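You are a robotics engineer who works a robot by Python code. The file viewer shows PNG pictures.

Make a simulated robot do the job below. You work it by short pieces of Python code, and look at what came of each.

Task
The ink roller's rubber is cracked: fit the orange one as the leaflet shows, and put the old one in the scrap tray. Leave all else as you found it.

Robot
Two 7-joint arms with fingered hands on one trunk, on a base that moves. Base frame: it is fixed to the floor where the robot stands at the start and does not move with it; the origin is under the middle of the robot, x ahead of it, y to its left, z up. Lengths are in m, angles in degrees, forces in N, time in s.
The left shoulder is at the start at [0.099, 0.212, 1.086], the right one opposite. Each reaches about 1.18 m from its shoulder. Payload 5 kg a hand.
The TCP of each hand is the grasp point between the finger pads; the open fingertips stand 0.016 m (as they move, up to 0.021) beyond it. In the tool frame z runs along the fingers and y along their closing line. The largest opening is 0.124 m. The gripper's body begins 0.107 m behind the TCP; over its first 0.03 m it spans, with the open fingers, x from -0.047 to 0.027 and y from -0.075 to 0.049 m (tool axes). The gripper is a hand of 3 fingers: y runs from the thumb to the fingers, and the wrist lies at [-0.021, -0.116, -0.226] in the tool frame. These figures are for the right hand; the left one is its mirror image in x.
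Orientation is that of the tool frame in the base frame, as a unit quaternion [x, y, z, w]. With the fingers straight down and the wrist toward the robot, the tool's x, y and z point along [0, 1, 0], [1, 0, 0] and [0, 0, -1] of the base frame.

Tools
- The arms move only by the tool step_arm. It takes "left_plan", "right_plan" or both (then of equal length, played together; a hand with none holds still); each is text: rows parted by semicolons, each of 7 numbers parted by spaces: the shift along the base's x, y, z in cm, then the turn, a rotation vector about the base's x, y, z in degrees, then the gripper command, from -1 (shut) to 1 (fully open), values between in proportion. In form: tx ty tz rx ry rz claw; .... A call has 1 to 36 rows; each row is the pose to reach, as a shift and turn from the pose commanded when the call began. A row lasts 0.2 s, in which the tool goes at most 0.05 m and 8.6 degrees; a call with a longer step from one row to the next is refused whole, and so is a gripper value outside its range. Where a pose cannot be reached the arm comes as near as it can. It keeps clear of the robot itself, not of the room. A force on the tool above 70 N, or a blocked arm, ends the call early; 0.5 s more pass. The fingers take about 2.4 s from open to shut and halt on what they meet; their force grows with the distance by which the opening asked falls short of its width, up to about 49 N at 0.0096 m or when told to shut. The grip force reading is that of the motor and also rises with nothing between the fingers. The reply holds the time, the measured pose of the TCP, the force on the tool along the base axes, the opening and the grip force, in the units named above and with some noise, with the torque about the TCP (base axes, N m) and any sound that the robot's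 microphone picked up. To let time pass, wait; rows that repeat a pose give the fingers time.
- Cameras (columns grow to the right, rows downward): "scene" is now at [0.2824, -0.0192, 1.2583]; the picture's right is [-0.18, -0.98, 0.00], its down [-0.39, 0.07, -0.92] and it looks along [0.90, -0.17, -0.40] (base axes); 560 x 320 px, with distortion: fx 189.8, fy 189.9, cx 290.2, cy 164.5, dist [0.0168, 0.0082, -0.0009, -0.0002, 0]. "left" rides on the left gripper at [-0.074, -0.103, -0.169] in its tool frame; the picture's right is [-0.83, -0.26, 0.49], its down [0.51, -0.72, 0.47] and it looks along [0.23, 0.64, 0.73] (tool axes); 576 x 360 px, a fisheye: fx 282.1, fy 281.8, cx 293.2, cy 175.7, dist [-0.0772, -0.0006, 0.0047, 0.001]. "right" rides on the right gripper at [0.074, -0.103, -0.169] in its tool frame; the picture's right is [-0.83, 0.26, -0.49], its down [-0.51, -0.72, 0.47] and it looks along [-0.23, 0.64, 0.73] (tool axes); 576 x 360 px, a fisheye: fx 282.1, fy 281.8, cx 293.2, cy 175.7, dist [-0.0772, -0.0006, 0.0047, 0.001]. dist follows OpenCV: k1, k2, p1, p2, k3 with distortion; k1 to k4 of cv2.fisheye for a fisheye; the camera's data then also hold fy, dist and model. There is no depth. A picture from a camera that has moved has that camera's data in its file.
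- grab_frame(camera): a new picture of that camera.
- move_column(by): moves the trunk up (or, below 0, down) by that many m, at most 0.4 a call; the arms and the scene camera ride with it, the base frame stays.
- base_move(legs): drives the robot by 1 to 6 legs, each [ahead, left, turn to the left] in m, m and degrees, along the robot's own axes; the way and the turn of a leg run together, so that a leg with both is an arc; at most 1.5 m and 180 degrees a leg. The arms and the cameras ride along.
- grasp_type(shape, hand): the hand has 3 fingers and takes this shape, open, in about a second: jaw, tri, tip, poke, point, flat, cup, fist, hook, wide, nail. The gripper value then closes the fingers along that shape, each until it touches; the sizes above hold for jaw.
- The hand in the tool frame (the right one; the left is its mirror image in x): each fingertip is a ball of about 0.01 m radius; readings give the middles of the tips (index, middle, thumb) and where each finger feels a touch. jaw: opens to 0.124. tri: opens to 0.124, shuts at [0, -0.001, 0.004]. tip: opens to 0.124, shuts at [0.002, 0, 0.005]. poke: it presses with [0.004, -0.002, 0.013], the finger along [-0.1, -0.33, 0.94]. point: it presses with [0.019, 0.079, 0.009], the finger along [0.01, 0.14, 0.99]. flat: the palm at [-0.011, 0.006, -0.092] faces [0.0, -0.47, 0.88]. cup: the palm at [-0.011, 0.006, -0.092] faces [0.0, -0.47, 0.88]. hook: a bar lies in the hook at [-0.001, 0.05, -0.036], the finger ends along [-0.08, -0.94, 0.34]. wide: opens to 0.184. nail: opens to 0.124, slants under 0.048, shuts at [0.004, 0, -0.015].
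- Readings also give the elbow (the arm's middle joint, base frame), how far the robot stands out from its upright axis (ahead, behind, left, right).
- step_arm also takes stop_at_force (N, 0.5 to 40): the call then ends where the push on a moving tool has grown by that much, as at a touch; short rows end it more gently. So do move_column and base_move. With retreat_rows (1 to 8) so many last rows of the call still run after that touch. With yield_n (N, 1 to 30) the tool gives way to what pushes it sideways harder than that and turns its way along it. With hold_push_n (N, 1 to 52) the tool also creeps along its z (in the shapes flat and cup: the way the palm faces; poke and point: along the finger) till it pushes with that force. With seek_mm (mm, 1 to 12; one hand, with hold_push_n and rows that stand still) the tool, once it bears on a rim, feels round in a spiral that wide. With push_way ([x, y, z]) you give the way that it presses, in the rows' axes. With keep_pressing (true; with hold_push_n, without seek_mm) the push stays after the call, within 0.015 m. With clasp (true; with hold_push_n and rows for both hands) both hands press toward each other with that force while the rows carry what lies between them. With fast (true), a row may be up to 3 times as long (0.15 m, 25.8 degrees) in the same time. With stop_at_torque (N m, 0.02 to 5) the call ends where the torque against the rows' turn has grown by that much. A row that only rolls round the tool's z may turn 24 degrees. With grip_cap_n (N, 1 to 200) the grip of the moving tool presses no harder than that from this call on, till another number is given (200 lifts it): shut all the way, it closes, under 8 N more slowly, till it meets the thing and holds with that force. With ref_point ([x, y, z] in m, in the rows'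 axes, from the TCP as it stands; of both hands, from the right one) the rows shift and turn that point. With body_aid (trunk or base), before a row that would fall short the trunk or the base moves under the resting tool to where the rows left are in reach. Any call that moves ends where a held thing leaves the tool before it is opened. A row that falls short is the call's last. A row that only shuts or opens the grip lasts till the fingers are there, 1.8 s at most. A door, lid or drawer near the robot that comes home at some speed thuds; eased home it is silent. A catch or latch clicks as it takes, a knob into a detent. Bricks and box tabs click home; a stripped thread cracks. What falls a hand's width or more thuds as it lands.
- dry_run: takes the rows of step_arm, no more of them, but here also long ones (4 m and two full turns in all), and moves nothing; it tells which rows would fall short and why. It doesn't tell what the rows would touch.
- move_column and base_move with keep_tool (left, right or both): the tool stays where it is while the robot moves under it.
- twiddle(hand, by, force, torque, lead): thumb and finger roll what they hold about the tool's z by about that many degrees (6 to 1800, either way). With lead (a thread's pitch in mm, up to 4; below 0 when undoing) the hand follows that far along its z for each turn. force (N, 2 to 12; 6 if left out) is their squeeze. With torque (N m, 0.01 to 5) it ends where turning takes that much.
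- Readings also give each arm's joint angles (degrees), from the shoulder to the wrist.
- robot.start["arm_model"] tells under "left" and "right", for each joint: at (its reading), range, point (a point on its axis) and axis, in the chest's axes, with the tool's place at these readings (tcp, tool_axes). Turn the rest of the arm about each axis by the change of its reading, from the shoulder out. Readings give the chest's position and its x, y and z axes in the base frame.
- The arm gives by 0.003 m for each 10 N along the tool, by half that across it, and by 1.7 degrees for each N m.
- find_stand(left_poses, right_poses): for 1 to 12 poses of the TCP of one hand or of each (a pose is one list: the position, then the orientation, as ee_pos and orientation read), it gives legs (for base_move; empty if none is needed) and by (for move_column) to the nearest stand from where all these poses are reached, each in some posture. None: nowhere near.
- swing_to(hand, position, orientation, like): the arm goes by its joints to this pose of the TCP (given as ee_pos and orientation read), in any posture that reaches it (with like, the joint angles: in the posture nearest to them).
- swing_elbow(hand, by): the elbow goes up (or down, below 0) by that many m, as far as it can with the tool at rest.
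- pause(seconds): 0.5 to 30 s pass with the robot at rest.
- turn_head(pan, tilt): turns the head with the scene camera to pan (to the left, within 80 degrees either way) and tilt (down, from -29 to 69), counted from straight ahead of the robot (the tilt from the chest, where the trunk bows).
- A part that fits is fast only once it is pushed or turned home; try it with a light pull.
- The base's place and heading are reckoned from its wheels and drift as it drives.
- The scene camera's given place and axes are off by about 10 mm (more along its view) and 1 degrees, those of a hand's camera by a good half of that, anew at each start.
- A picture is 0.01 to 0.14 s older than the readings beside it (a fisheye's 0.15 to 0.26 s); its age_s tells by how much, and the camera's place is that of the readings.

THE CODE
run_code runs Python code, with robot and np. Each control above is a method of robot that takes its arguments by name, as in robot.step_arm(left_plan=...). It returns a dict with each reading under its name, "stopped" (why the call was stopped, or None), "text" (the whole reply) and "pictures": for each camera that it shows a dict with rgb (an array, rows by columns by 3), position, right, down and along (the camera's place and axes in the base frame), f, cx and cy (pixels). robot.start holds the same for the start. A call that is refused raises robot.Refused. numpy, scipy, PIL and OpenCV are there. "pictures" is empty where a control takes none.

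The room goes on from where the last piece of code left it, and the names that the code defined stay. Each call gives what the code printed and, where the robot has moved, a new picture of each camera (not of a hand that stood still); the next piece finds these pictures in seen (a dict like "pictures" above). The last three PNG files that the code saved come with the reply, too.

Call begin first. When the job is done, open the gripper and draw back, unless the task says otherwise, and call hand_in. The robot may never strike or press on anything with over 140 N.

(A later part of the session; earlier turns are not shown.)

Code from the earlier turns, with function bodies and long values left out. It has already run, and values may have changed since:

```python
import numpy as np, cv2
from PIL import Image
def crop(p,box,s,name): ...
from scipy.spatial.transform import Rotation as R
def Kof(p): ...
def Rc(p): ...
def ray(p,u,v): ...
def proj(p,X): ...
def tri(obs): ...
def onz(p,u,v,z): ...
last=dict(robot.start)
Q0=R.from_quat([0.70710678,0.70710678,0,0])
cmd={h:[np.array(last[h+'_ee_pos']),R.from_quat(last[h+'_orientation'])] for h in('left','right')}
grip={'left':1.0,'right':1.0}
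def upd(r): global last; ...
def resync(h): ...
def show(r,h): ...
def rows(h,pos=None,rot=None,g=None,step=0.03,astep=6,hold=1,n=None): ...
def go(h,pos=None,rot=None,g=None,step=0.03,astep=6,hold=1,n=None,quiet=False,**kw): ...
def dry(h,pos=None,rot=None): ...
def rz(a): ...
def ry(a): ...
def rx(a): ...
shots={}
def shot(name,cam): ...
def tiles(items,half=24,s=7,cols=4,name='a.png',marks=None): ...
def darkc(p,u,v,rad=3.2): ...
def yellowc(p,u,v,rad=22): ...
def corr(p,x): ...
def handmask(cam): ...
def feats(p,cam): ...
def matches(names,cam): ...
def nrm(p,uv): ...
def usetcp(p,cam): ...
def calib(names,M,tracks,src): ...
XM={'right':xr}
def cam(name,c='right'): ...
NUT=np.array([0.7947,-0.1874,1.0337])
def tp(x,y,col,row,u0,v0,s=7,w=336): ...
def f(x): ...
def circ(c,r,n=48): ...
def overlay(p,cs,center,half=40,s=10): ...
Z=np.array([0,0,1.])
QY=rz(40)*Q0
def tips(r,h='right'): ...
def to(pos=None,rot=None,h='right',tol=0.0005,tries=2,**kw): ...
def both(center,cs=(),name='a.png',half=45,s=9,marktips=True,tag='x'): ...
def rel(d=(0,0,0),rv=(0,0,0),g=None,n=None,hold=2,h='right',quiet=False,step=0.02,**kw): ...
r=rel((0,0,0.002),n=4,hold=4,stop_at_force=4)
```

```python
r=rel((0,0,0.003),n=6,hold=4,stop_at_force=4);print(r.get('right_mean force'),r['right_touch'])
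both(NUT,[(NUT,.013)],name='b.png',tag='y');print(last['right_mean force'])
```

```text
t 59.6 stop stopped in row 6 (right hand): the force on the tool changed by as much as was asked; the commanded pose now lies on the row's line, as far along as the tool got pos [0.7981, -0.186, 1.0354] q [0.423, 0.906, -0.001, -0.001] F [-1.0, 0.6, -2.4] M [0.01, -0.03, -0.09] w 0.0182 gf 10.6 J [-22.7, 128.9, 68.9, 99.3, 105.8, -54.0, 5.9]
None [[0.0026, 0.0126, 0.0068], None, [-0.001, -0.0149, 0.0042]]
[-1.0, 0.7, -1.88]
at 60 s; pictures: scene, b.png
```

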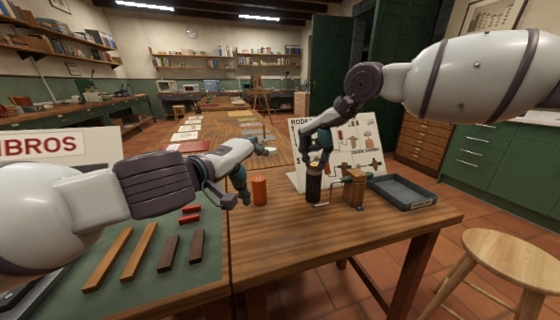

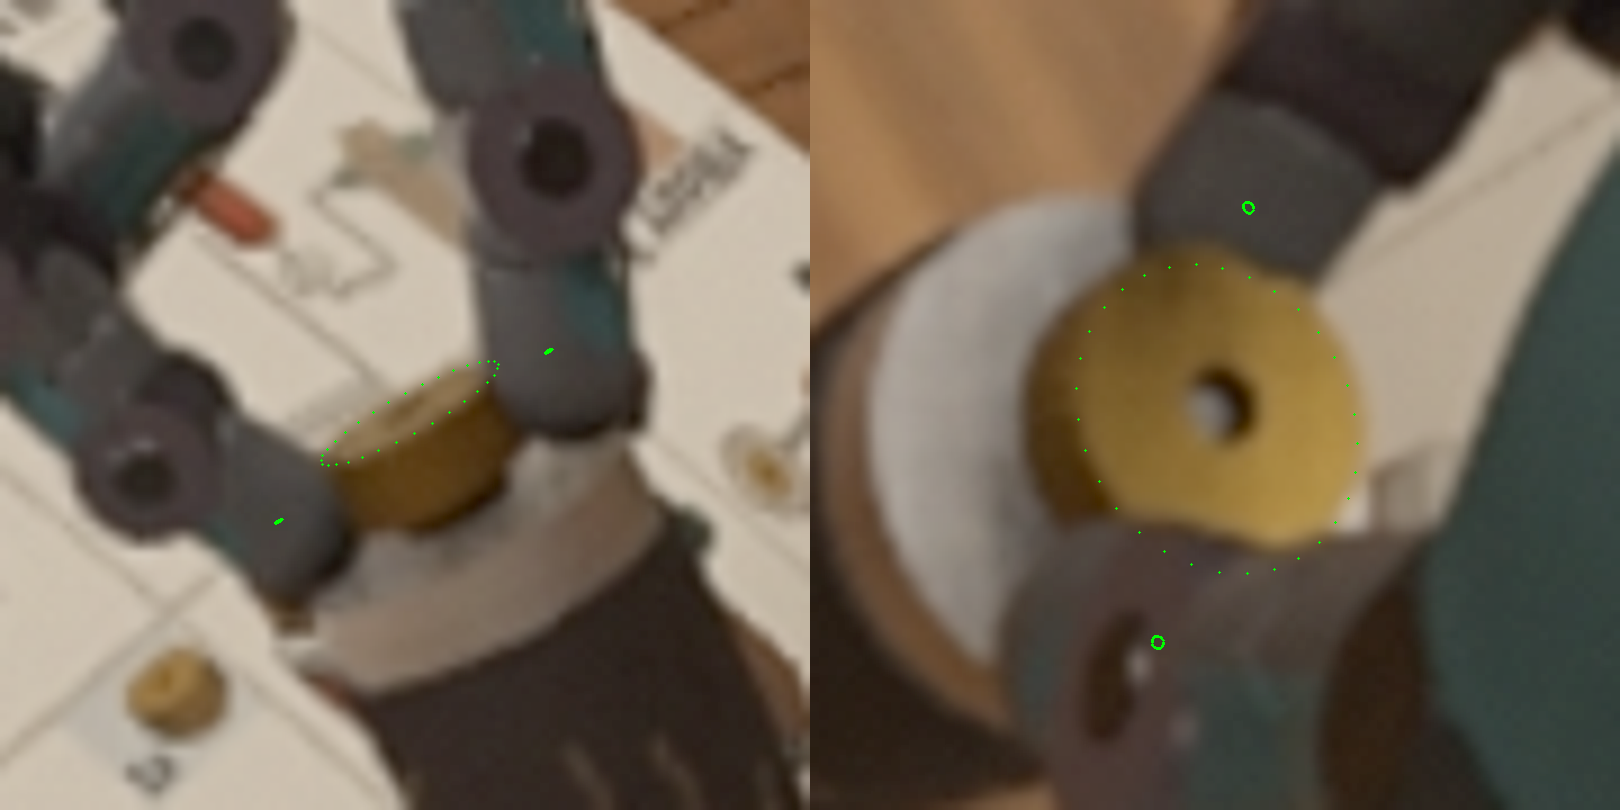

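```python
r=rel((-0.0004,0.0003,-0.0012),hold=3);print(r['right_mean force'])
r=upd(robot.twiddle(hand='right',by=-360,lead=-1.0,force=8));print(r['text'][:600]);show(r,'right');print({k:v for k,v in r.items() if not k.startswith('left') and k not in('text','pictures')})
both(NUT,[(NUT,.013)],name='b.png',tag='y')
```

```text
t 61.0 stop None pos [0.7976, -0.186, 1.0347] q [0.423, 0.906, 0.0, 0.001] F [2.4, -0.3, 1.8] M [0.06, -0.12, -0.09] w 0.019 gf 10.0 J [-22.7, 128.7, 68.8, 99.5, 105.6, -53.8, 6.1]
[2.15, 0.16, 1.05]
t: 117.7
left_ee_pos: [0.7621, -0.0095, 1.0331]
left_orientation: [0.814, 0.47, 0.171, 0.296]
left_contact_force: [-0.3, -0.4, 0.0]
left_mean force: [0.0, 0.06, -0.13]
left_moment: [-0.02, 0.03, 0.01]
left_gripper_width: 0.1235
left_grasp_force: 0.1
left_shape: jaw
left_fingertips: [[-0.0091, 0.0707, 0.0045], [0.0158, 0.0714, 0.006], [0.0003, -0.072, 0.0027]]
left_joint angles: [122.7, 48.2, -79.6, 126.1, 26.0, -51.9, 69.3]
left_elbow: [0.4432, 0.5449, 1.0707]
right_ee_pos: [0.7963, -0.1878, 1.0353]
right_orientation: [-0.081, 0.996, 0.029, 0.011]
right_contact_force: [-1.5, 0.3, -0.9]
right_m
t 117.7 stop None pos [0.7963, -0.1878, 1.0353] q [-0.081, 0.996, 0.029, 0.011] F [-1.5, 0.3, -0.9] M [-0.01, 0.01, 0.0] w 0.0253 gf 0.0 J [-31.1, 136.0, 74.2, 78.4, 142.6, -77.0, -70.4]
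{'stopped': None, 't': 117.7, 'right_ee_pos': [0.7963, -0.1878, 1.0353], 'right_orientation': [-0.081, 0.996, 0.029, 0.011], 'right_contact_force': [-1.5, 0.3, -0.9], 'right_mean force': [-0.52, -0.05, -0.22], 'right_moment': [-0.01, 0.01, 0.0], 'right_gripper_width': 0.0253, 'right_grasp_force': 0.0, 'right_shape': 'tip', 'right_fingertips': [[0.0023, 0.0225, 0.0045], [-0.0118, -0.0025, -0.0709], [0.0, -0.0225, 0.0042]], 'right_touch': [[0.0026, 0.0134, 0.0032], None, [-0.001, -0.0131, 0.0033]], 'right_joint angles': [-31.1, 136.0, 74.2, 78.4, 142.6, -77.0, -70.4], 'right_elbow': [0.4435, -0.5189, 1.2168], 'trunk travel left (down, up)': [-0.274, 0.289], 'robot x, y, heading': [-0.001, -0.0013, 0.2], 'stands out': [0.892, 0.297, 0.627, 0.608], 'chest position': [0.0823, -0.0001, 1.0979], 'chest axes': [[0.807, 0.0, -0.5906], [0.0, 1.0, 0.0], [0.5906, 0.0, 0.807]], 'head pan, tilt': [-10.4, 23.5], 'fingers rolled': -360.0, 'strokes': 7}
at 118 s; pictures: scene, right, b.png
```

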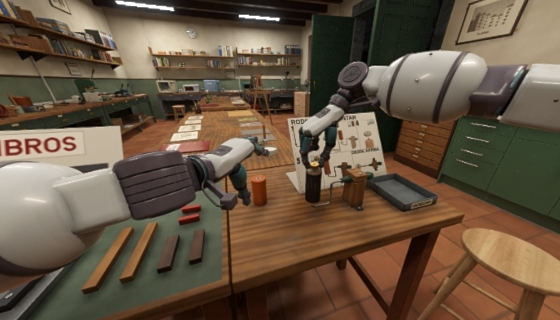

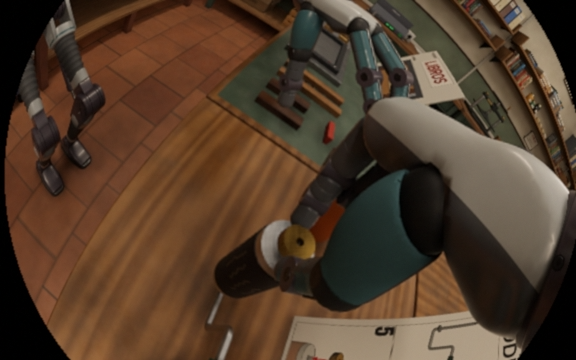

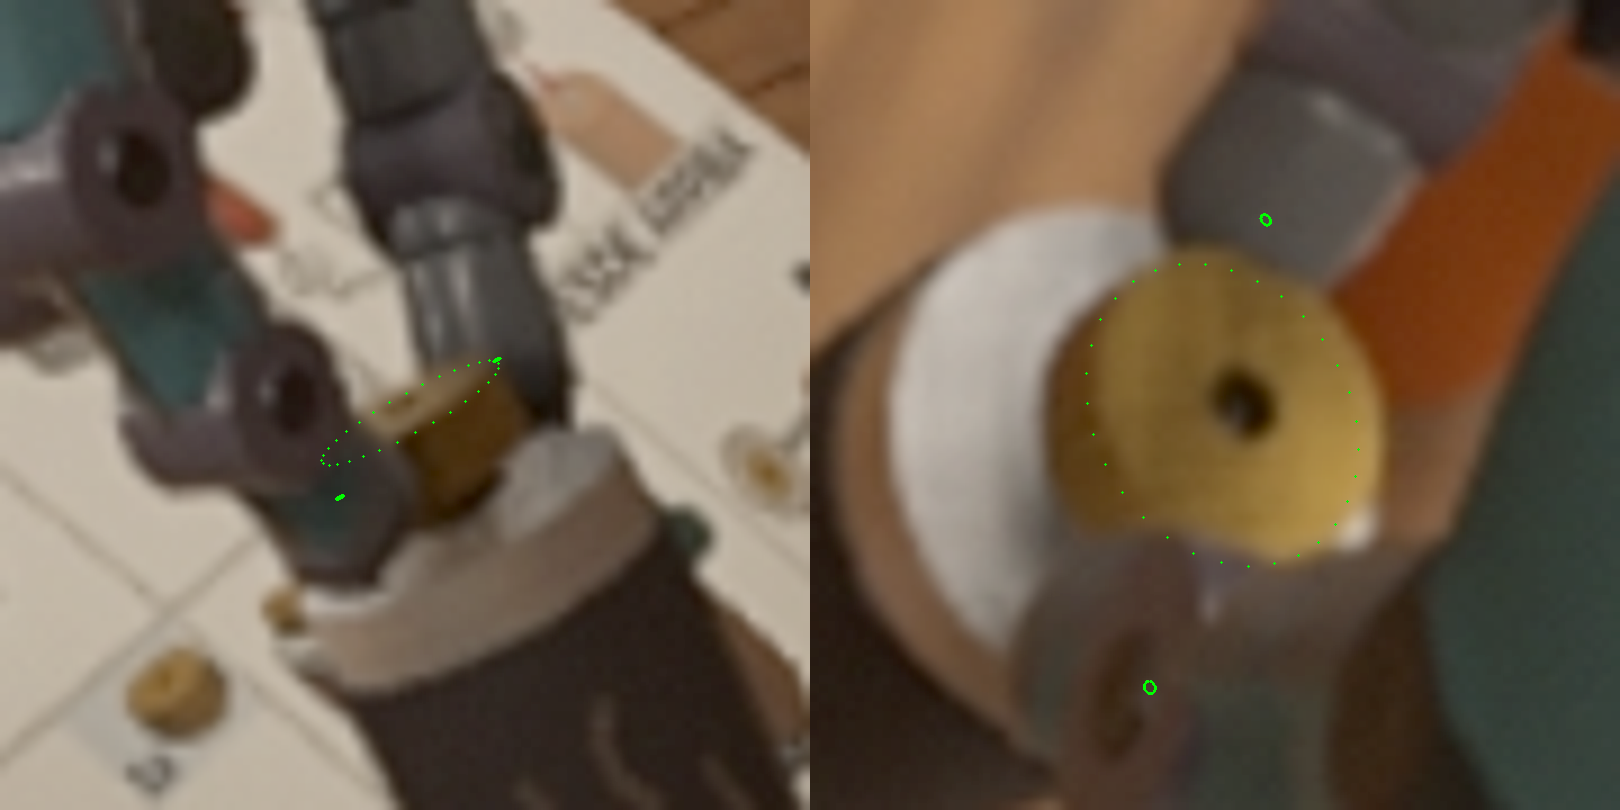

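```python
print(r['text'][-400:])
grip['right']=-0.3
r=rel(g=-0.25,hold=3)
resync('right'); r=go('right',[0.7962,-0.1866,1.0355],QY,hold=3);resync('right')
both(NUT,[(NUT,.013)],name='b.png',tag='y')
```

```text
: [-31.1, 136.0, 74.2, 78.4, 142.6, -77.0, -70.4]
right_elbow: [0.4435, -0.5189, 1.2168]
trunk travel left (down, up): [-0.274, 0.289]
robot x, y, heading: [-0.001, -0.0013, 0.2]
stands out: [0.892, 0.297, 0.627, 0.608]
chest position: [0.0823, -0.0001, 1.0979]
chest axes: [[0.807, 0.0, -0.5906], [0.0, 1.0, 0.0], [0.5906, 0.0, 0.807]]
head pan, tilt: [-10.4, 23.5]
fingers rolled: -360.0
strokes: 7
t 120.2 stop None pos [0.7963, -0.1878, 1.0353] q [-0.081, 0.996, 0.029, 0.01] F [0.1, 0.1, -0.3] M [0.02, 0.01, -0.04] w 0.048 gf 0.0 J [-31.2, 136.0, 74.2, 78.3, 142.6, -77.0, -70.4]
t 122.9 stop None pos [0.7961, -0.1877, 1.0355] q [0.424, 0.906, 0.0, 0.0] F [0.0, 0.2, -0.1] M [-0.03, 0.01, 0.01] w 0.0479 gf 0.1 J [-10.4, 133.2, 51.2, 99.6, 116.3, -44.9, 1.5]
at 123 s; pictures: scene, right, b.png
```

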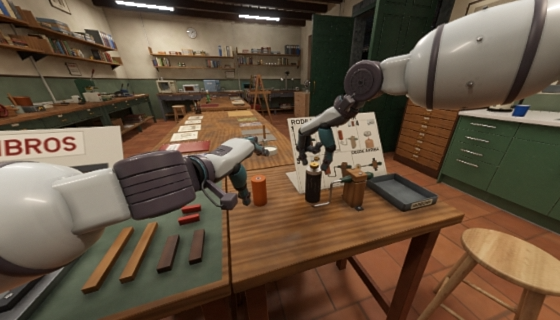

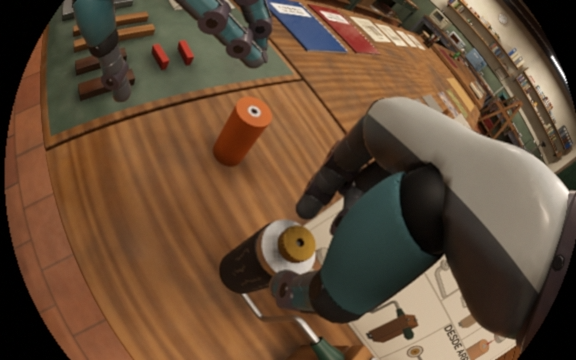

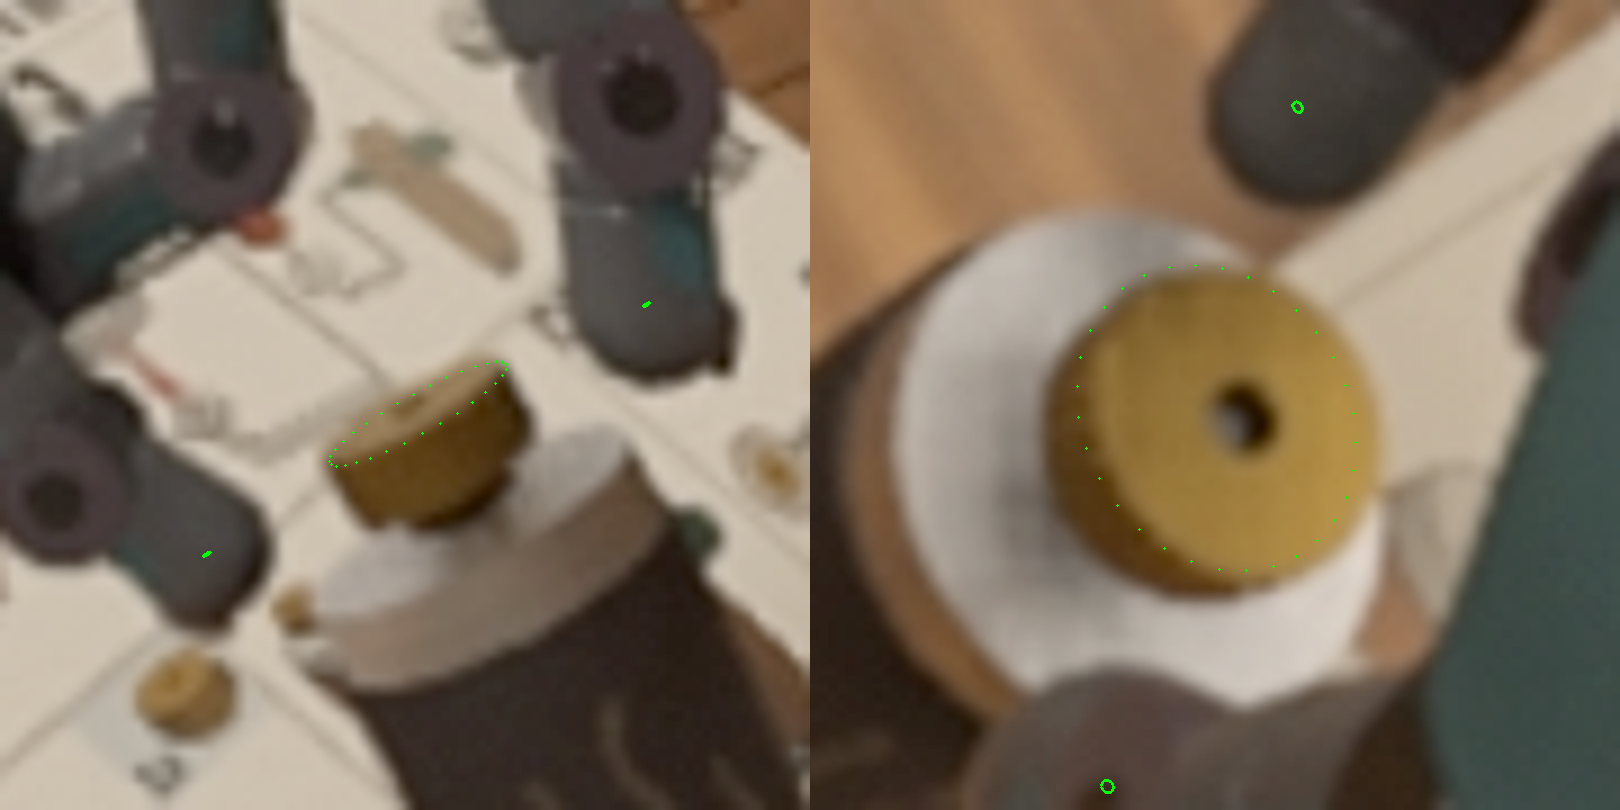

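```python
def warp_side(p,zs,ss,axis=NUT):
    # rectified view on the vertical plane through the axle, facing the camera
    d=axis-p['position'];d[2]=0;d/=np.linalg.norm(d);e=np.array([d[1],-d[0],0])
    S,ZZ=np.meshgrid(ss,zs);X=np.array([axis[0],axis[1],0])+S.reshape(-1,1)*e+ZZ.reshape(-1,1)*Z
    uv=proj(p,X).astype(np.float32).reshape(len(zs),len(ss),2)
    return cv2.remap(p['rgb'],uv[...,0],uv[...,1],cv2.INTER_CUBIC)
def side(names,z0=0.995,z1=1.06,w=0.032,res=0.000125,name='a.png',axis=NUT):
    zs=np.arange(z1,z0,-res);ss=np.arange(-w,w,res);o=[]
    for n in names:
        im=(255*(warp_side(cam(n,'left'),zs,ss,axis)/255.)**0.7).astype(np.uint8)
        for z in np.arange(np.ceil(z0*200)/200,z1,0.005):
            y=int((z1-z)/res);cv2.line(im,(0,y),(14,y),(0,255,0),1);cv2.putText(im,'%.3f'%z,(16,y+4),0,0.4,(0,255,0),1)
            cv2.circle(im,(len(ss)//2,y),1,(0,255,0),-1)
        o.append(im)
    Image.fromarray(np.hstack(o)).save(name)
shots['t1']=shots['yleft']
def undo(by,tag,yaw=15):
    resync('right');r=go('right',None,rz(yaw)*Q0,hold=2,quiet=True);resync('right')
    r=rel(g=-1,hold=4,grip_cap_n=8);print(r['right_touch'],r['right_mean force'])
    r=upd(robot.twiddle(hand='right',by=by,lead=-1.0,force=8));show(r,'right')
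    print({k:v for k,v in r.items() if not k.startswith(('left','chest','right_o','right_j')) and k not in('text','pictures')})
    return r
r=undo(-720,'t2')
upd(robot.pause(seconds=0.5));shot('t2','left');side(['l3','t1','t2'])
```

```text
t 128.0 stop None pos [0.7965, -0.1868, 1.0356] q [0.608, 0.794, 0.0, -0.002] F [0.1, 0.8, 0.5] M [0.03, -0.02, -0.03] w 0.0245 gf 8.3 J [-4.6, 137.3, 45.0, 105.0, 97.7, -45.4, 41.6]
[[0.001, 0.012, 0.0055], None, [-0.0012, -0.0136, 0.0024]] [-0.08, 0.14, 0.09]
t 196.8 stop None pos [0.7971, -0.1878, 1.0393] q [-0.218, 0.976, 0.016, 0.009] F [0.2, -0.2, 0.0] M [0.02, 0.01, -0.01] w 0.0366 gf 0.0 J [-32.4, 140.8, 75.0, 71.8, 144.2, -88.5, -83.8]
{'stopped': None, 't': 196.8, 'right_ee_pos': [0.7971, -0.1878, 1.0393], 'right_contact_force': [0.2, -0.2, 0.0], 'right_mean force': [-0.01, -0.08, 0.07], 'right_moment': [0.02, 0.01, -0.01], 'right_gripper_width': 0.0366, 'right_grasp_force': 0.0, 'right_shape': 'tip', 'right_fingertips': [[0.0015, 0.0269, 0.0046], [-0.0129, -0.0039, -0.0571], [0.0, -0.0277, 0.0042]], 'right_elbow': [0.4653, -0.4857, 1.2232], 'trunk travel left (down, up)': [-0.275, 0.289], 'robot x, y, heading': [-0.001, -0.0013, 0.2], 'stands out': [0.923, 0.297, 0.627, 0.575], 'head pan, tilt': [-10.4, 23.5], 'fingers rolled': -580.0, 'strokes': 7}
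at 197 s; pictures: scene, right, a.png
```

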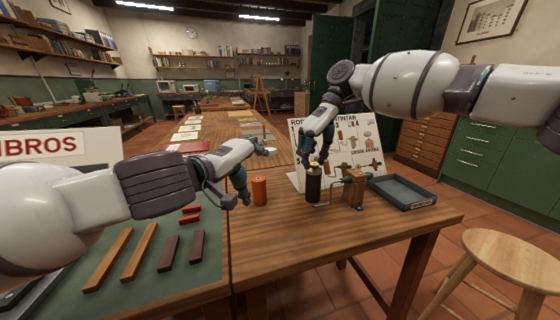

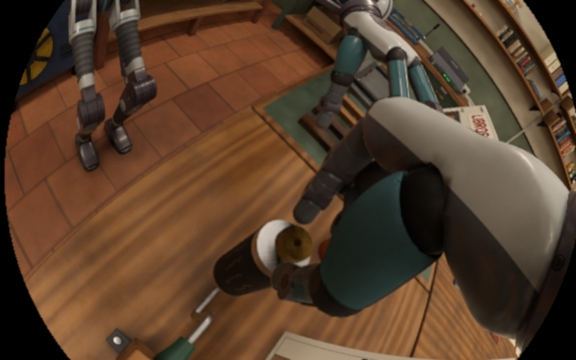

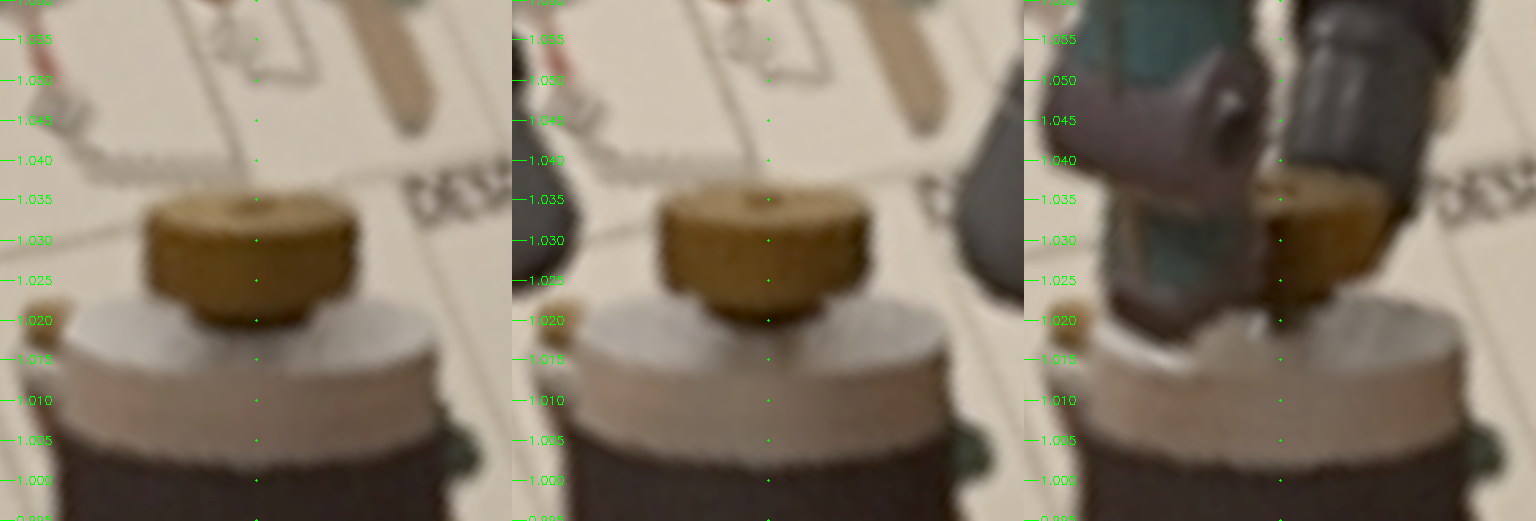

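```python
turns=360+580
def undo(by,z,yaw=25):
    rel(g=-0.25,hold=2,quiet=True)
    resync('right');r=go('right',[0.7962,-0.1870,z],rz(yaw)*Q0,hold=2,quiet=True);resync('right')
    r=rel(g=-1,hold=4,grip_cap_n=8);print(r['right_touch'],r['right_mean force'])
    r=upd(robot.twiddle(hand='right',by=by,lead=-1.0,force=8));show(r,'right')
    print({k:v for k,v in r.items() if not k.startswith(('left','chest','right_o','right_j','trunk','robot','stands','head')) and k not in('text','pictures')})
    return r
r=undo(-720,1.0375);turns-=r['fingers rolled'];print(turns)
upd(robot.pause(seconds=0.5));shot('t3','left');side(['l3','t2','t3'])
```

```text
t 204.9 stop None pos [0.7957, -0.186, 1.0374] q [0.538, 0.843, 0.001, 0.001] F [-0.7, 0.5, -0.1] M [0.02, -0.01, -0.02] w 0.0203 gf 7.4 J [-3.9, 137.1, 43.1, 103.5, 107.0, -41.2, 25.1]
[[0.0021, 0.0121, 0.0056], None, [-0.0018, -0.0128, 0.004]] [-0.17, 0.07, 0.07]
t 274.6 stop None pos [0.7963, -0.1847, 1.0396] q [-0.219, 0.976, 0.008, 0.006] F [0.9, -0.5, 1.0] M [0.0, 0.02, 0.01] w 0.0285 gf 0.1 J [-32.1, 141.3, 74.8, 71.7, 143.7, -88.8, -83.4]
{'stopped': None, 't': 274.6, 'right_ee_pos': [0.7963, -0.1847, 1.0396], 'right_contact_force': [0.9, -0.5, 1.0], 'right_mean force': [-0.3, -0.19, 0.23], 'right_moment': [0.0, 0.02, 0.01], 'right_gripper_width': 0.0285, 'right_grasp_force': 0.1, 'right_shape': 'tip', 'right_fingertips': [[0.003, 0.0245, 0.0048], [-0.0118, -0.004, -0.0579], [-0.0009, -0.025, 0.0038]], 'right_elbow': [0.4668, -0.4816, 1.2241], 'fingers rolled': -570.0, 'strokes': 7}
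1510.0
at 275 s; pictures: scene, right, a.png
```

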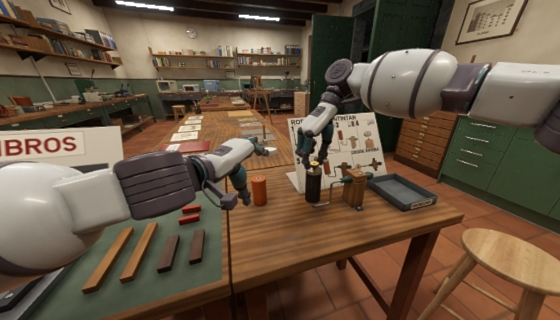

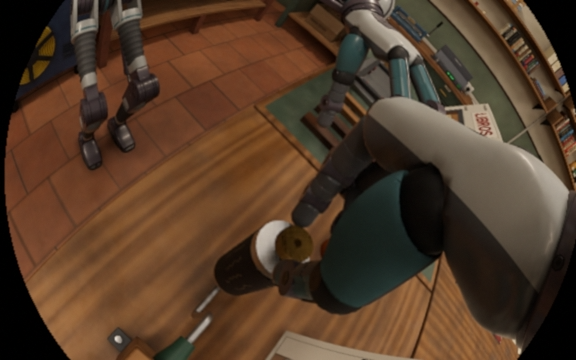

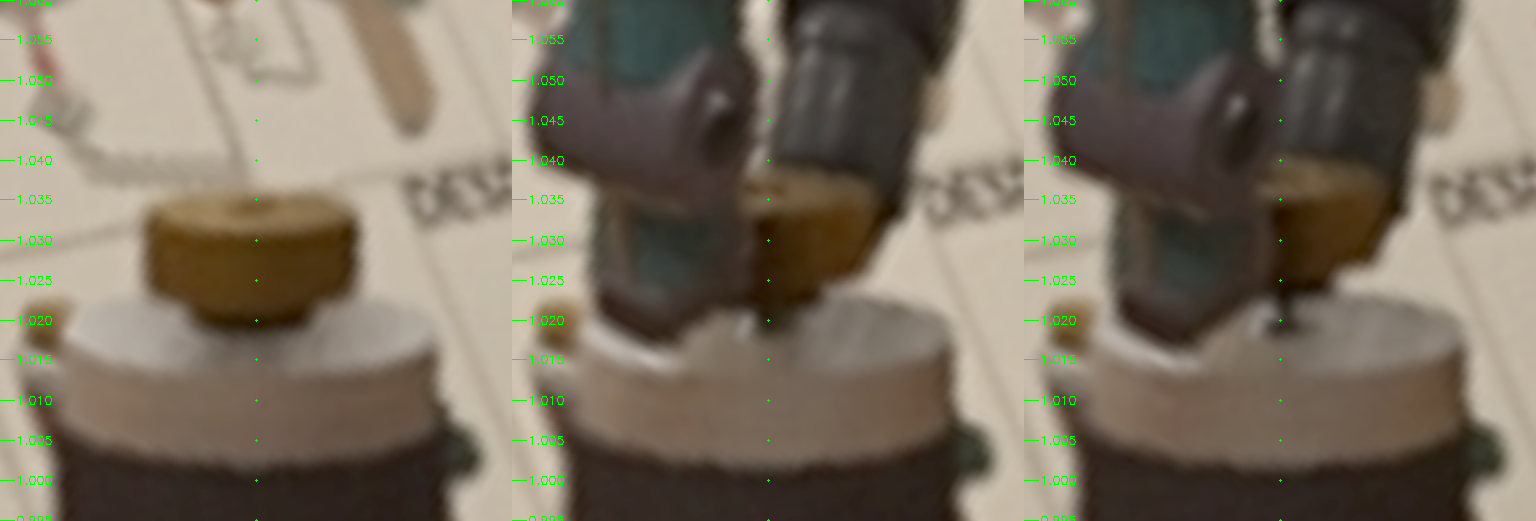

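```python
r=undo(-720,1.0352+turns/360e3);turns-=r['fingers rolled'];print(turns)
upd(robot.pause(seconds=0.5));shot('t4','left');side(['t2','t3','t4'])
```

```text
t 282.6 stop None pos [0.7984, -0.188, 1.0373] q [0.536, 0.844, 0.002, 0.004] F [0.9, 1.8, -0.1] M [0.07, -0.06, -0.03] w 0.0193 gf 8.3 J [-4.1, 136.6, 43.8, 103.3, 106.6, -41.6, 24.7]
[[0.0035, 0.0113, 0.0059], None, [-0.0003, -0.0135, 0.0035]] [1.08, 0.29, 0.19]
t 346.3 stop None pos [0.7835, -0.1858, 1.0393] q [0.162, 0.987, 0.002, 0.01] F [-2.0, 2.2, -0.2] M [0.04, 0.01, 0.03] w 0.0261 gf 0.1 J [-21.1, 131.4, 64.2, 91.5, 133.2, -58.3, -40.2]
{'stopped': None, 't': 346.3, 'right_ee_pos': [0.7835, -0.1858, 1.0393], 'right_contact_force': [-2.0, 2.2, -0.2], 'right_mean force': [-3.37, 1.39, -0.04], 'right_moment': [0.04, 0.01, 0.03], 'right_gripper_width': 0.0261, 'right_grasp_force': 0.1, 'right_shape': 'tip', 'right_fingertips': [[0.0021, 0.0174, 0.0042], [-0.0116, -0.0032, -0.0707], [0.0021, -0.0149, 0.0022]], 'right_touch': [[-0.0041, 0.0139, 0.0033], None, [-0.0042, -0.0074, 0.0023]], 'right_elbow': [0.3974, -0.5472, 1.2555], 'fingers rolled': -346.0, 'strokes': 7}
1856.0
at 347 s; pictures: scene, right, a.png
```

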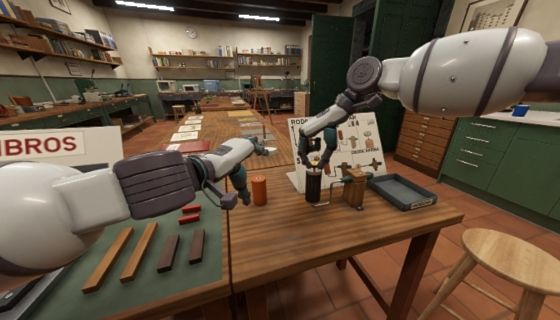

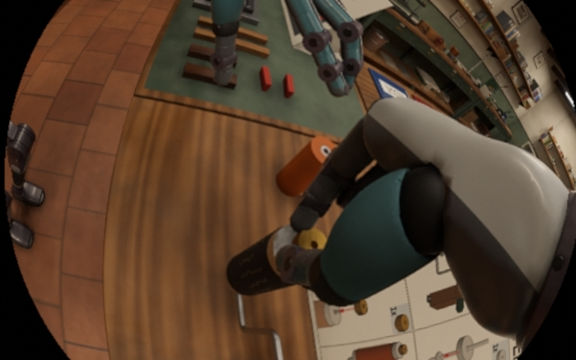

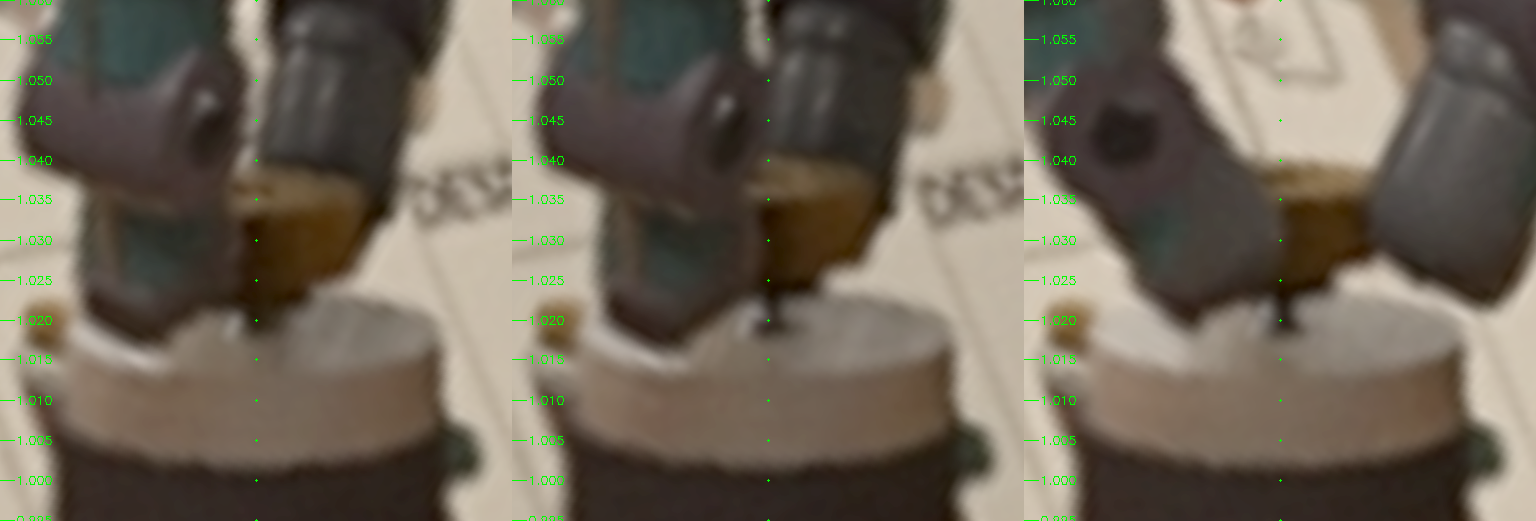

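```python
r=rel((-0.001,0,0),g=-0.15,hold=3);print(r['right_mean force'])
resync('right');r=go('right',[0.7958,-0.1870,1.040],QY,hold=3,step=0.004);resync('right')
both(NUT+Z*.004,[(NUT+Z*.004,.013)],name='b.png',tag='t5');side(['l3','t3','t5left'])
```

```text
t 347.8 stop None pos [0.7827, -0.1878, 1.0385] q [0.163, 0.987, 0.001, 0.008] F [-0.4, 0.5, 0.2] M [-0.02, 0.01, 0.01] w 0.053 gf 0.2 J [-21.0, 131.3, 64.1, 91.8, 133.0, -58.2, -39.9]
[0.09, -0.25, 0.33]
t 349.7 stop None pos [0.7974, -0.1868, 1.0392] q [0.423, 0.906, 0.001, 0.001] F [0.3, -0.8, -0.1] M [-0.02, 0.01, 0.01] w 0.0533 gf 0.1 J [-9.5, 133.7, 50.2, 99.3, 117.7, -44.3, 0.7]
at 350 s; pictures: scene, right, b.png, a.png
```

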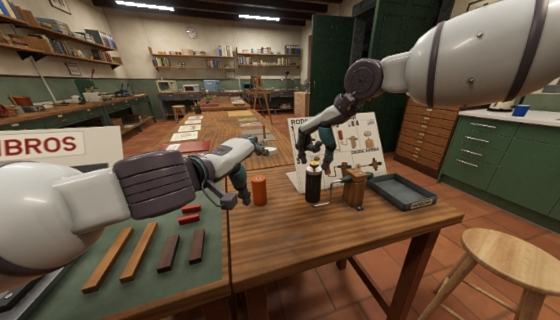

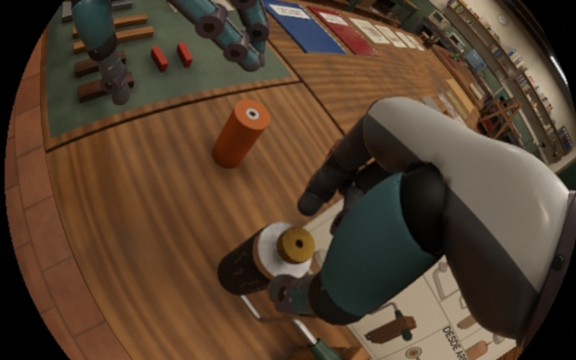

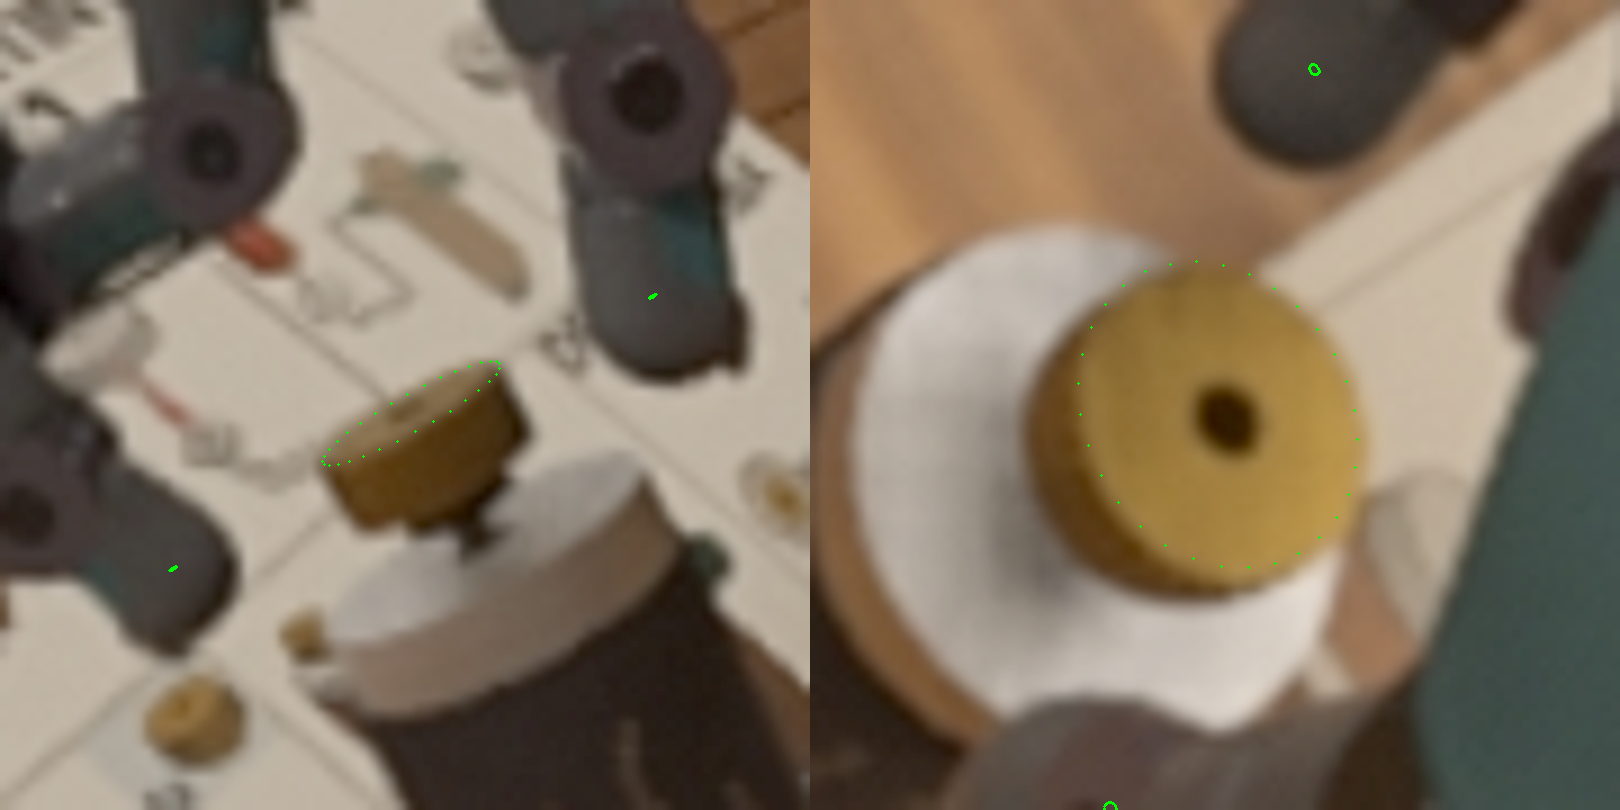

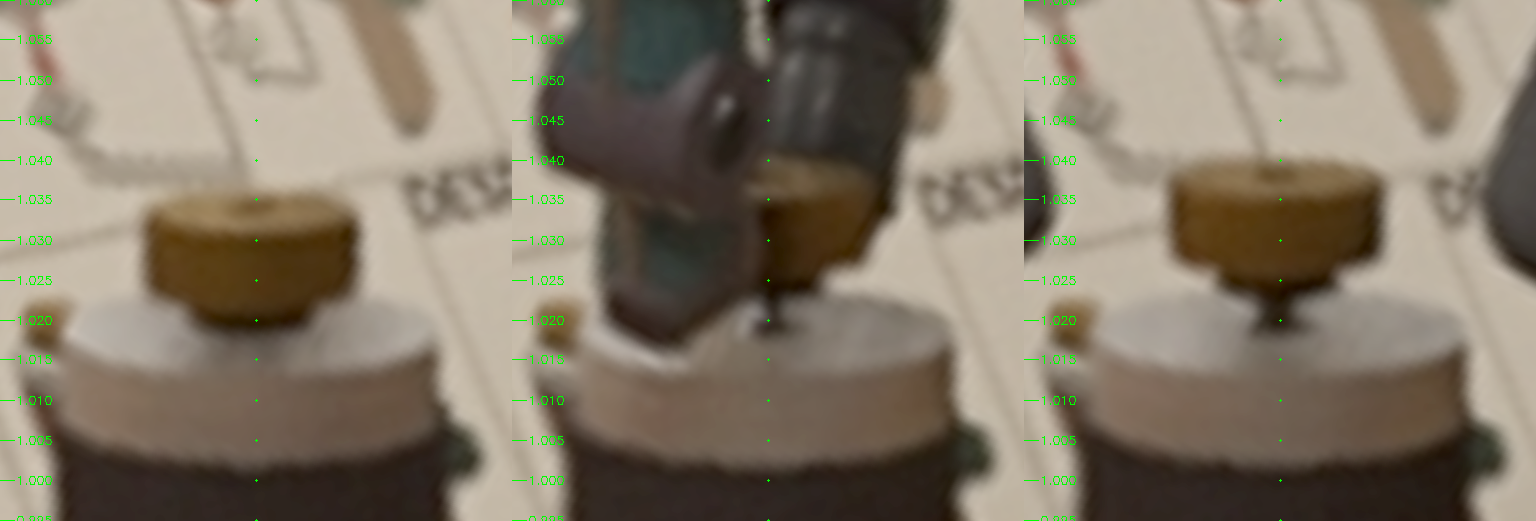

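```python
r=rel(g=-1,hold=5,grip_cap_n=8);print(r['right_touch'],r['right_mean force'])
shot('g0','right');print(darkc(shots['g0'],297,244,5))
r=rel((0,0,0.004),n=8,hold=4,stop_at_force=3);print(r.get('right_mean force'),r['right_touch'])
both(NUT+Z*.006,[],name='b.png',tag='t6');side(['t5left','t6left']);print(last['right_mean force'],darkc(shots['t6right'],297,244,5))
```

```text
t 353.2 stop None pos [0.7979, -0.1864, 1.0392] q [0.423, 0.906, 0.001, 0.001] F [1.3, -0.2, 1.0] M [0.02, -0.06, -0.04] w 0.0198 gf 8.3 J [-9.5, 133.7, 50.2, 99.3, 117.7, -44.2, 0.7]
[[0.0032, 0.0109, 0.0043], None, [-0.0016, -0.0143, 0.003]] [0.81, 0.19, 0.17]
(np.float64(298.38408618207035), np.float64(243.4621086875367))
t 354.9 stop stopped in row 6 (right hand): the force on the tool changed by as much as was asked; the commanded pose now lies on the row's line, as far along as the tool got pos [0.7971, -0.1856, 1.0407] q [0.423, 0.906, 0.001, 0.002] F [2.2, -0.2, -1.3] M [0.02, 0.0, -0.02] w 0.0193 gf 8.2 J [-9.5, 133.7, 50.2, 99.4, 117.6, -44.3, 0.8]
None [[0.0024, 0.011, 0.0059], None, [-0.0012, -0.0141, 0.003]]
[2.66, -0.19, -0.67] (np.float64(298.59777191439457), np.float64(244.00263852242745))
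at 355 s; pictures: scene, right, b.png, a.png
```

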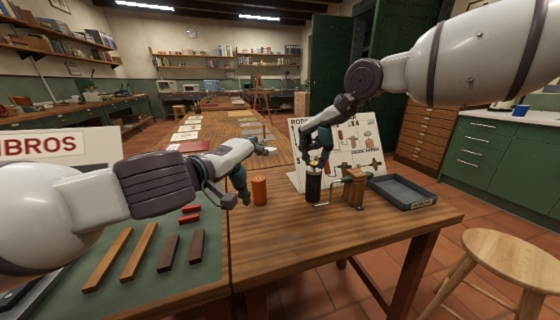

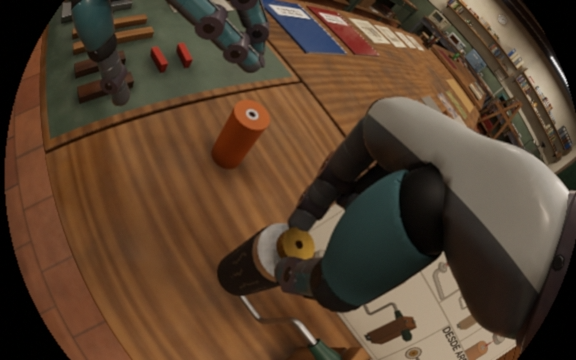

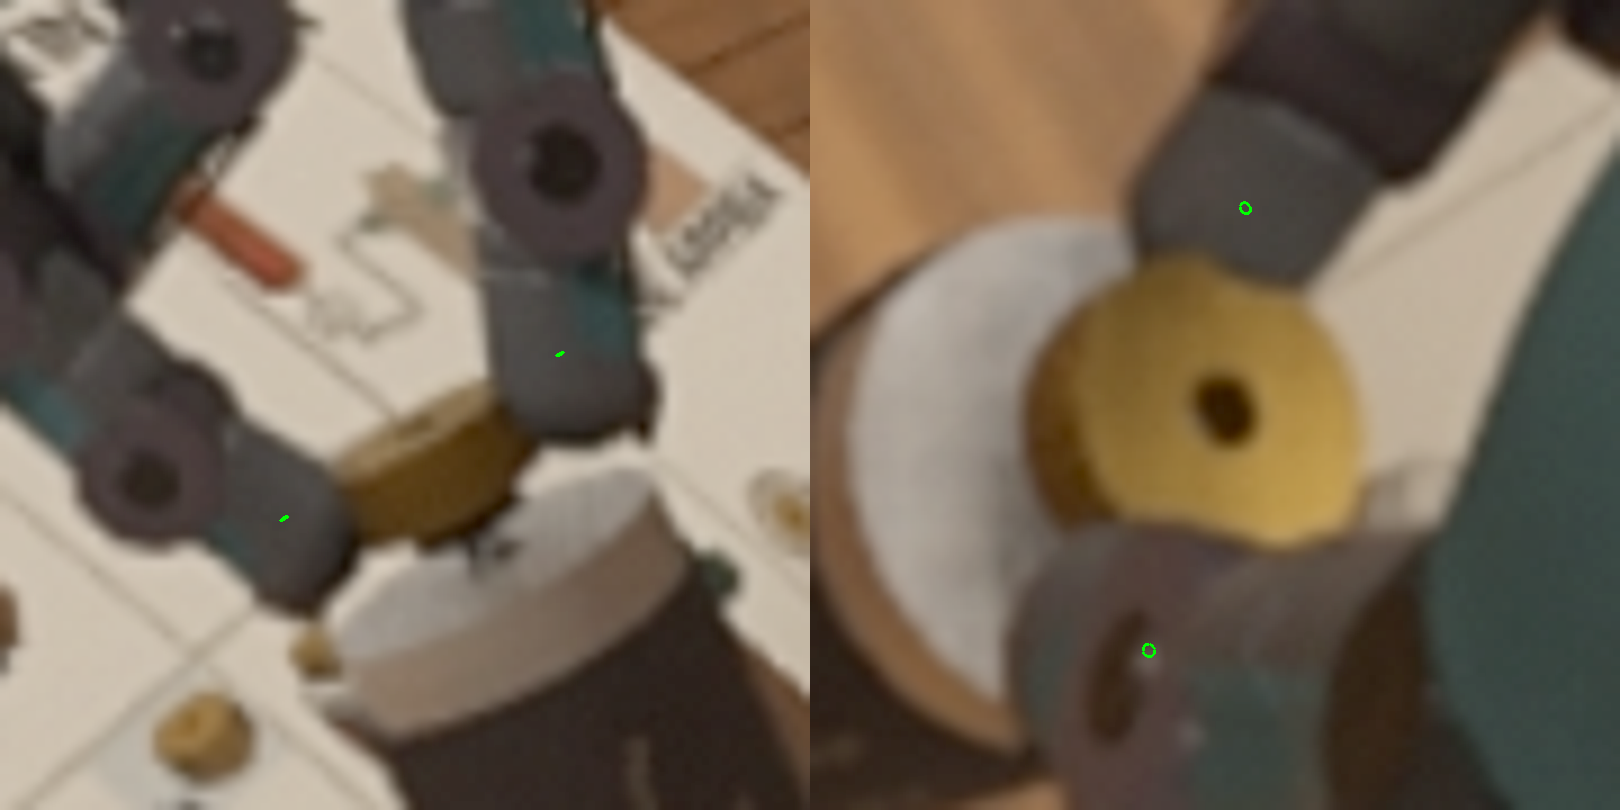

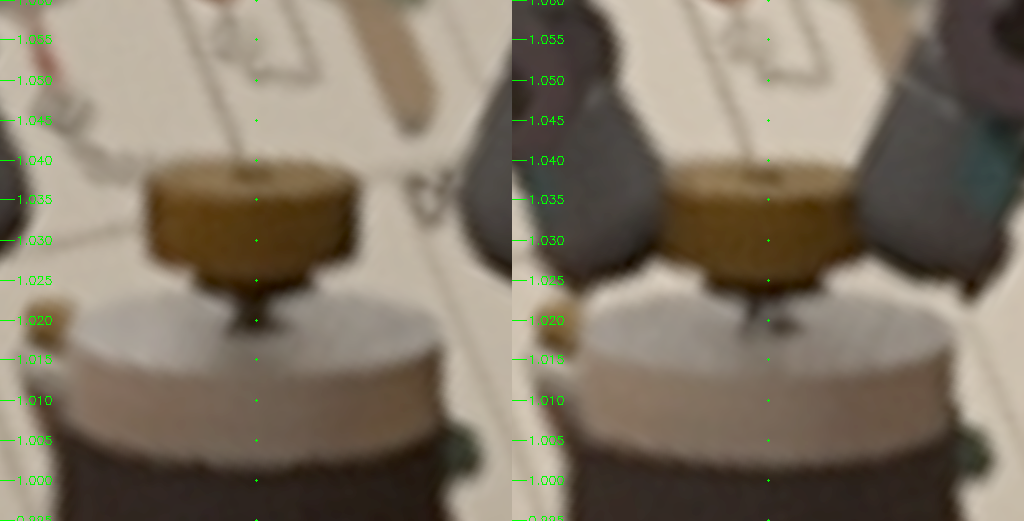

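```python
r=rel((0,0,-0.002),hold=2);r=rel(g=-0.3,hold=3)
def intool(p,uv,ztool):
    # point on tool plane z=ztool seen at pixel uv of right camera
    Mn=np.array([[-0.8303,-0.5073,-0.2304],[0.2624,-0.7209,0.6414],[-0.4915,0.4721,0.7318]])
    q=dict(p);q['position']=np.array([0.074,-0.103,-0.169]);q['right'],q['down'],q['along']=Mn.T
    q=corr(q,XM['right']);o,d=ray(q,*uv);return o+d*(ztool-o[2])/d[2]
yaw=40;rec=[]
def yawto(a,dz=0,dxy=(0,0),per=12,**kw):
    global yaw
    n=max(1,int(np.ceil(abs(a-yaw)/per)))
    if np.hypot(*dxy)>0 or dz!=0: n=max(n,int(np.ceil(abs(a-yaw)/8)))
    r=rel((dxy[0],dxy[1],dz),(0,0,a-yaw),n=n,quiet=True,**kw)
    if not r['stopped']: yaw=a
    else: print('STOP',r['stopped']);yaw=getyaw()
    return r
def getyaw(): return (R.from_quat(last['right_orientation'])*Q0.inv()).as_euler('zyx',degrees=True)[0]
for a in(40,-10,15,40,65,90,40):
    r=yawto(a,hold=4,per=8);upd(robot.pause(seconds=.5));p=shot('s','right');uv=darkc(p,297,244,6);uv=darkc(p,*uv,5)
    t=intool(p,uv,0.001);rec.append((a,t));print(a,np.round(uv,1),t,r['right_ee_pos'],r['right_orientation'])
A=[];b=[]
for a,t in rec:
    Rm=(rz(a)*Q0).as_matrix()[:2,:2];A.append(np.c_[Rm.T,np.eye(2)]);b.append(t[:2])
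A=np.vstack(A);b=np.concatenate(b);x=np.linalg.lstsq(A,b,rcond=None)[0];print('world offset of nut from TCP',x[:2],'tool bias',x[2:],'res',A@x-b)
```

```text
t 356.1 stop None pos [0.7972, -0.1855, 1.0402] q [0.423, 0.906, 0.001, 0.001] F [0.8, 0.8, 2.2] M [-0.01, -0.01, -0.03] w 0.0193 gf 8.1 J [-9.6, 133.8, 50.2, 99.3, 117.7, -44.2, 0.7]
t 358.1 stop None pos [0.7974, -0.187, 1.0379] q [0.423, 0.906, 0.001, 0.001] F [-0.5, -0.2, 0.0] M [0.05, 0.02, 0.01] w 0.0427 gf 0.0 J [-9.6, 133.8, 50.2, 99.3, 117.6, -44.2, 0.7]
40 [299.6 243.6] [-0.0003 -0.001   0.001 ] [0.7974, -0.187, 1.0379] [0.423, 0.906, 0.001, 0.001]
-10 [301.5 243.7] [-0.0017 -0.0004  0.001 ] [0.7986, -0.1858, 1.0371] [0.766, 0.642, 0.002, 0.004]
15 [300.  242.3] [-0.0003  0.0001  0.001 ] [0.7967, -0.188, 1.037] [0.607, 0.794, 0.0, 0.005]
40 [300.1 243.2] [-0.0006 -0.0006  0.001 ] [0.7965, -0.1848, 1.0382] [0.423, 0.906, 0.003, 0.003]
65 [300.5 241.6] [-0.0005  0.0008  0.001 ] [0.7957, -0.1868, 1.0389] [0.216, 0.976, 0.002, 0.0]
90 [300.2 241.9] [-0.0003  0.0005  0.001 ] [0.7965, -0.1846, 1.0374] [-0.001, 1.0, 0.002, 0.001]
40 [301.1 242.6] [-0.0012  0.0003  0.001 ] [0.7963, -0.1847, 1.0374] [0.423, 0.906, 0.002, 0.004]
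world offset of nut from TCP [-0.001   0.0001] tool bias [-0.0013  0.0006] res [-0.0003  0.0009  0.0003 -0.     -0.0007 -0.0004 -0.      0.0004  0.0001
 -0.0006 -0.      0.0002  0.0006 -0.0004]
at 374 s; pictures: scene, right
```

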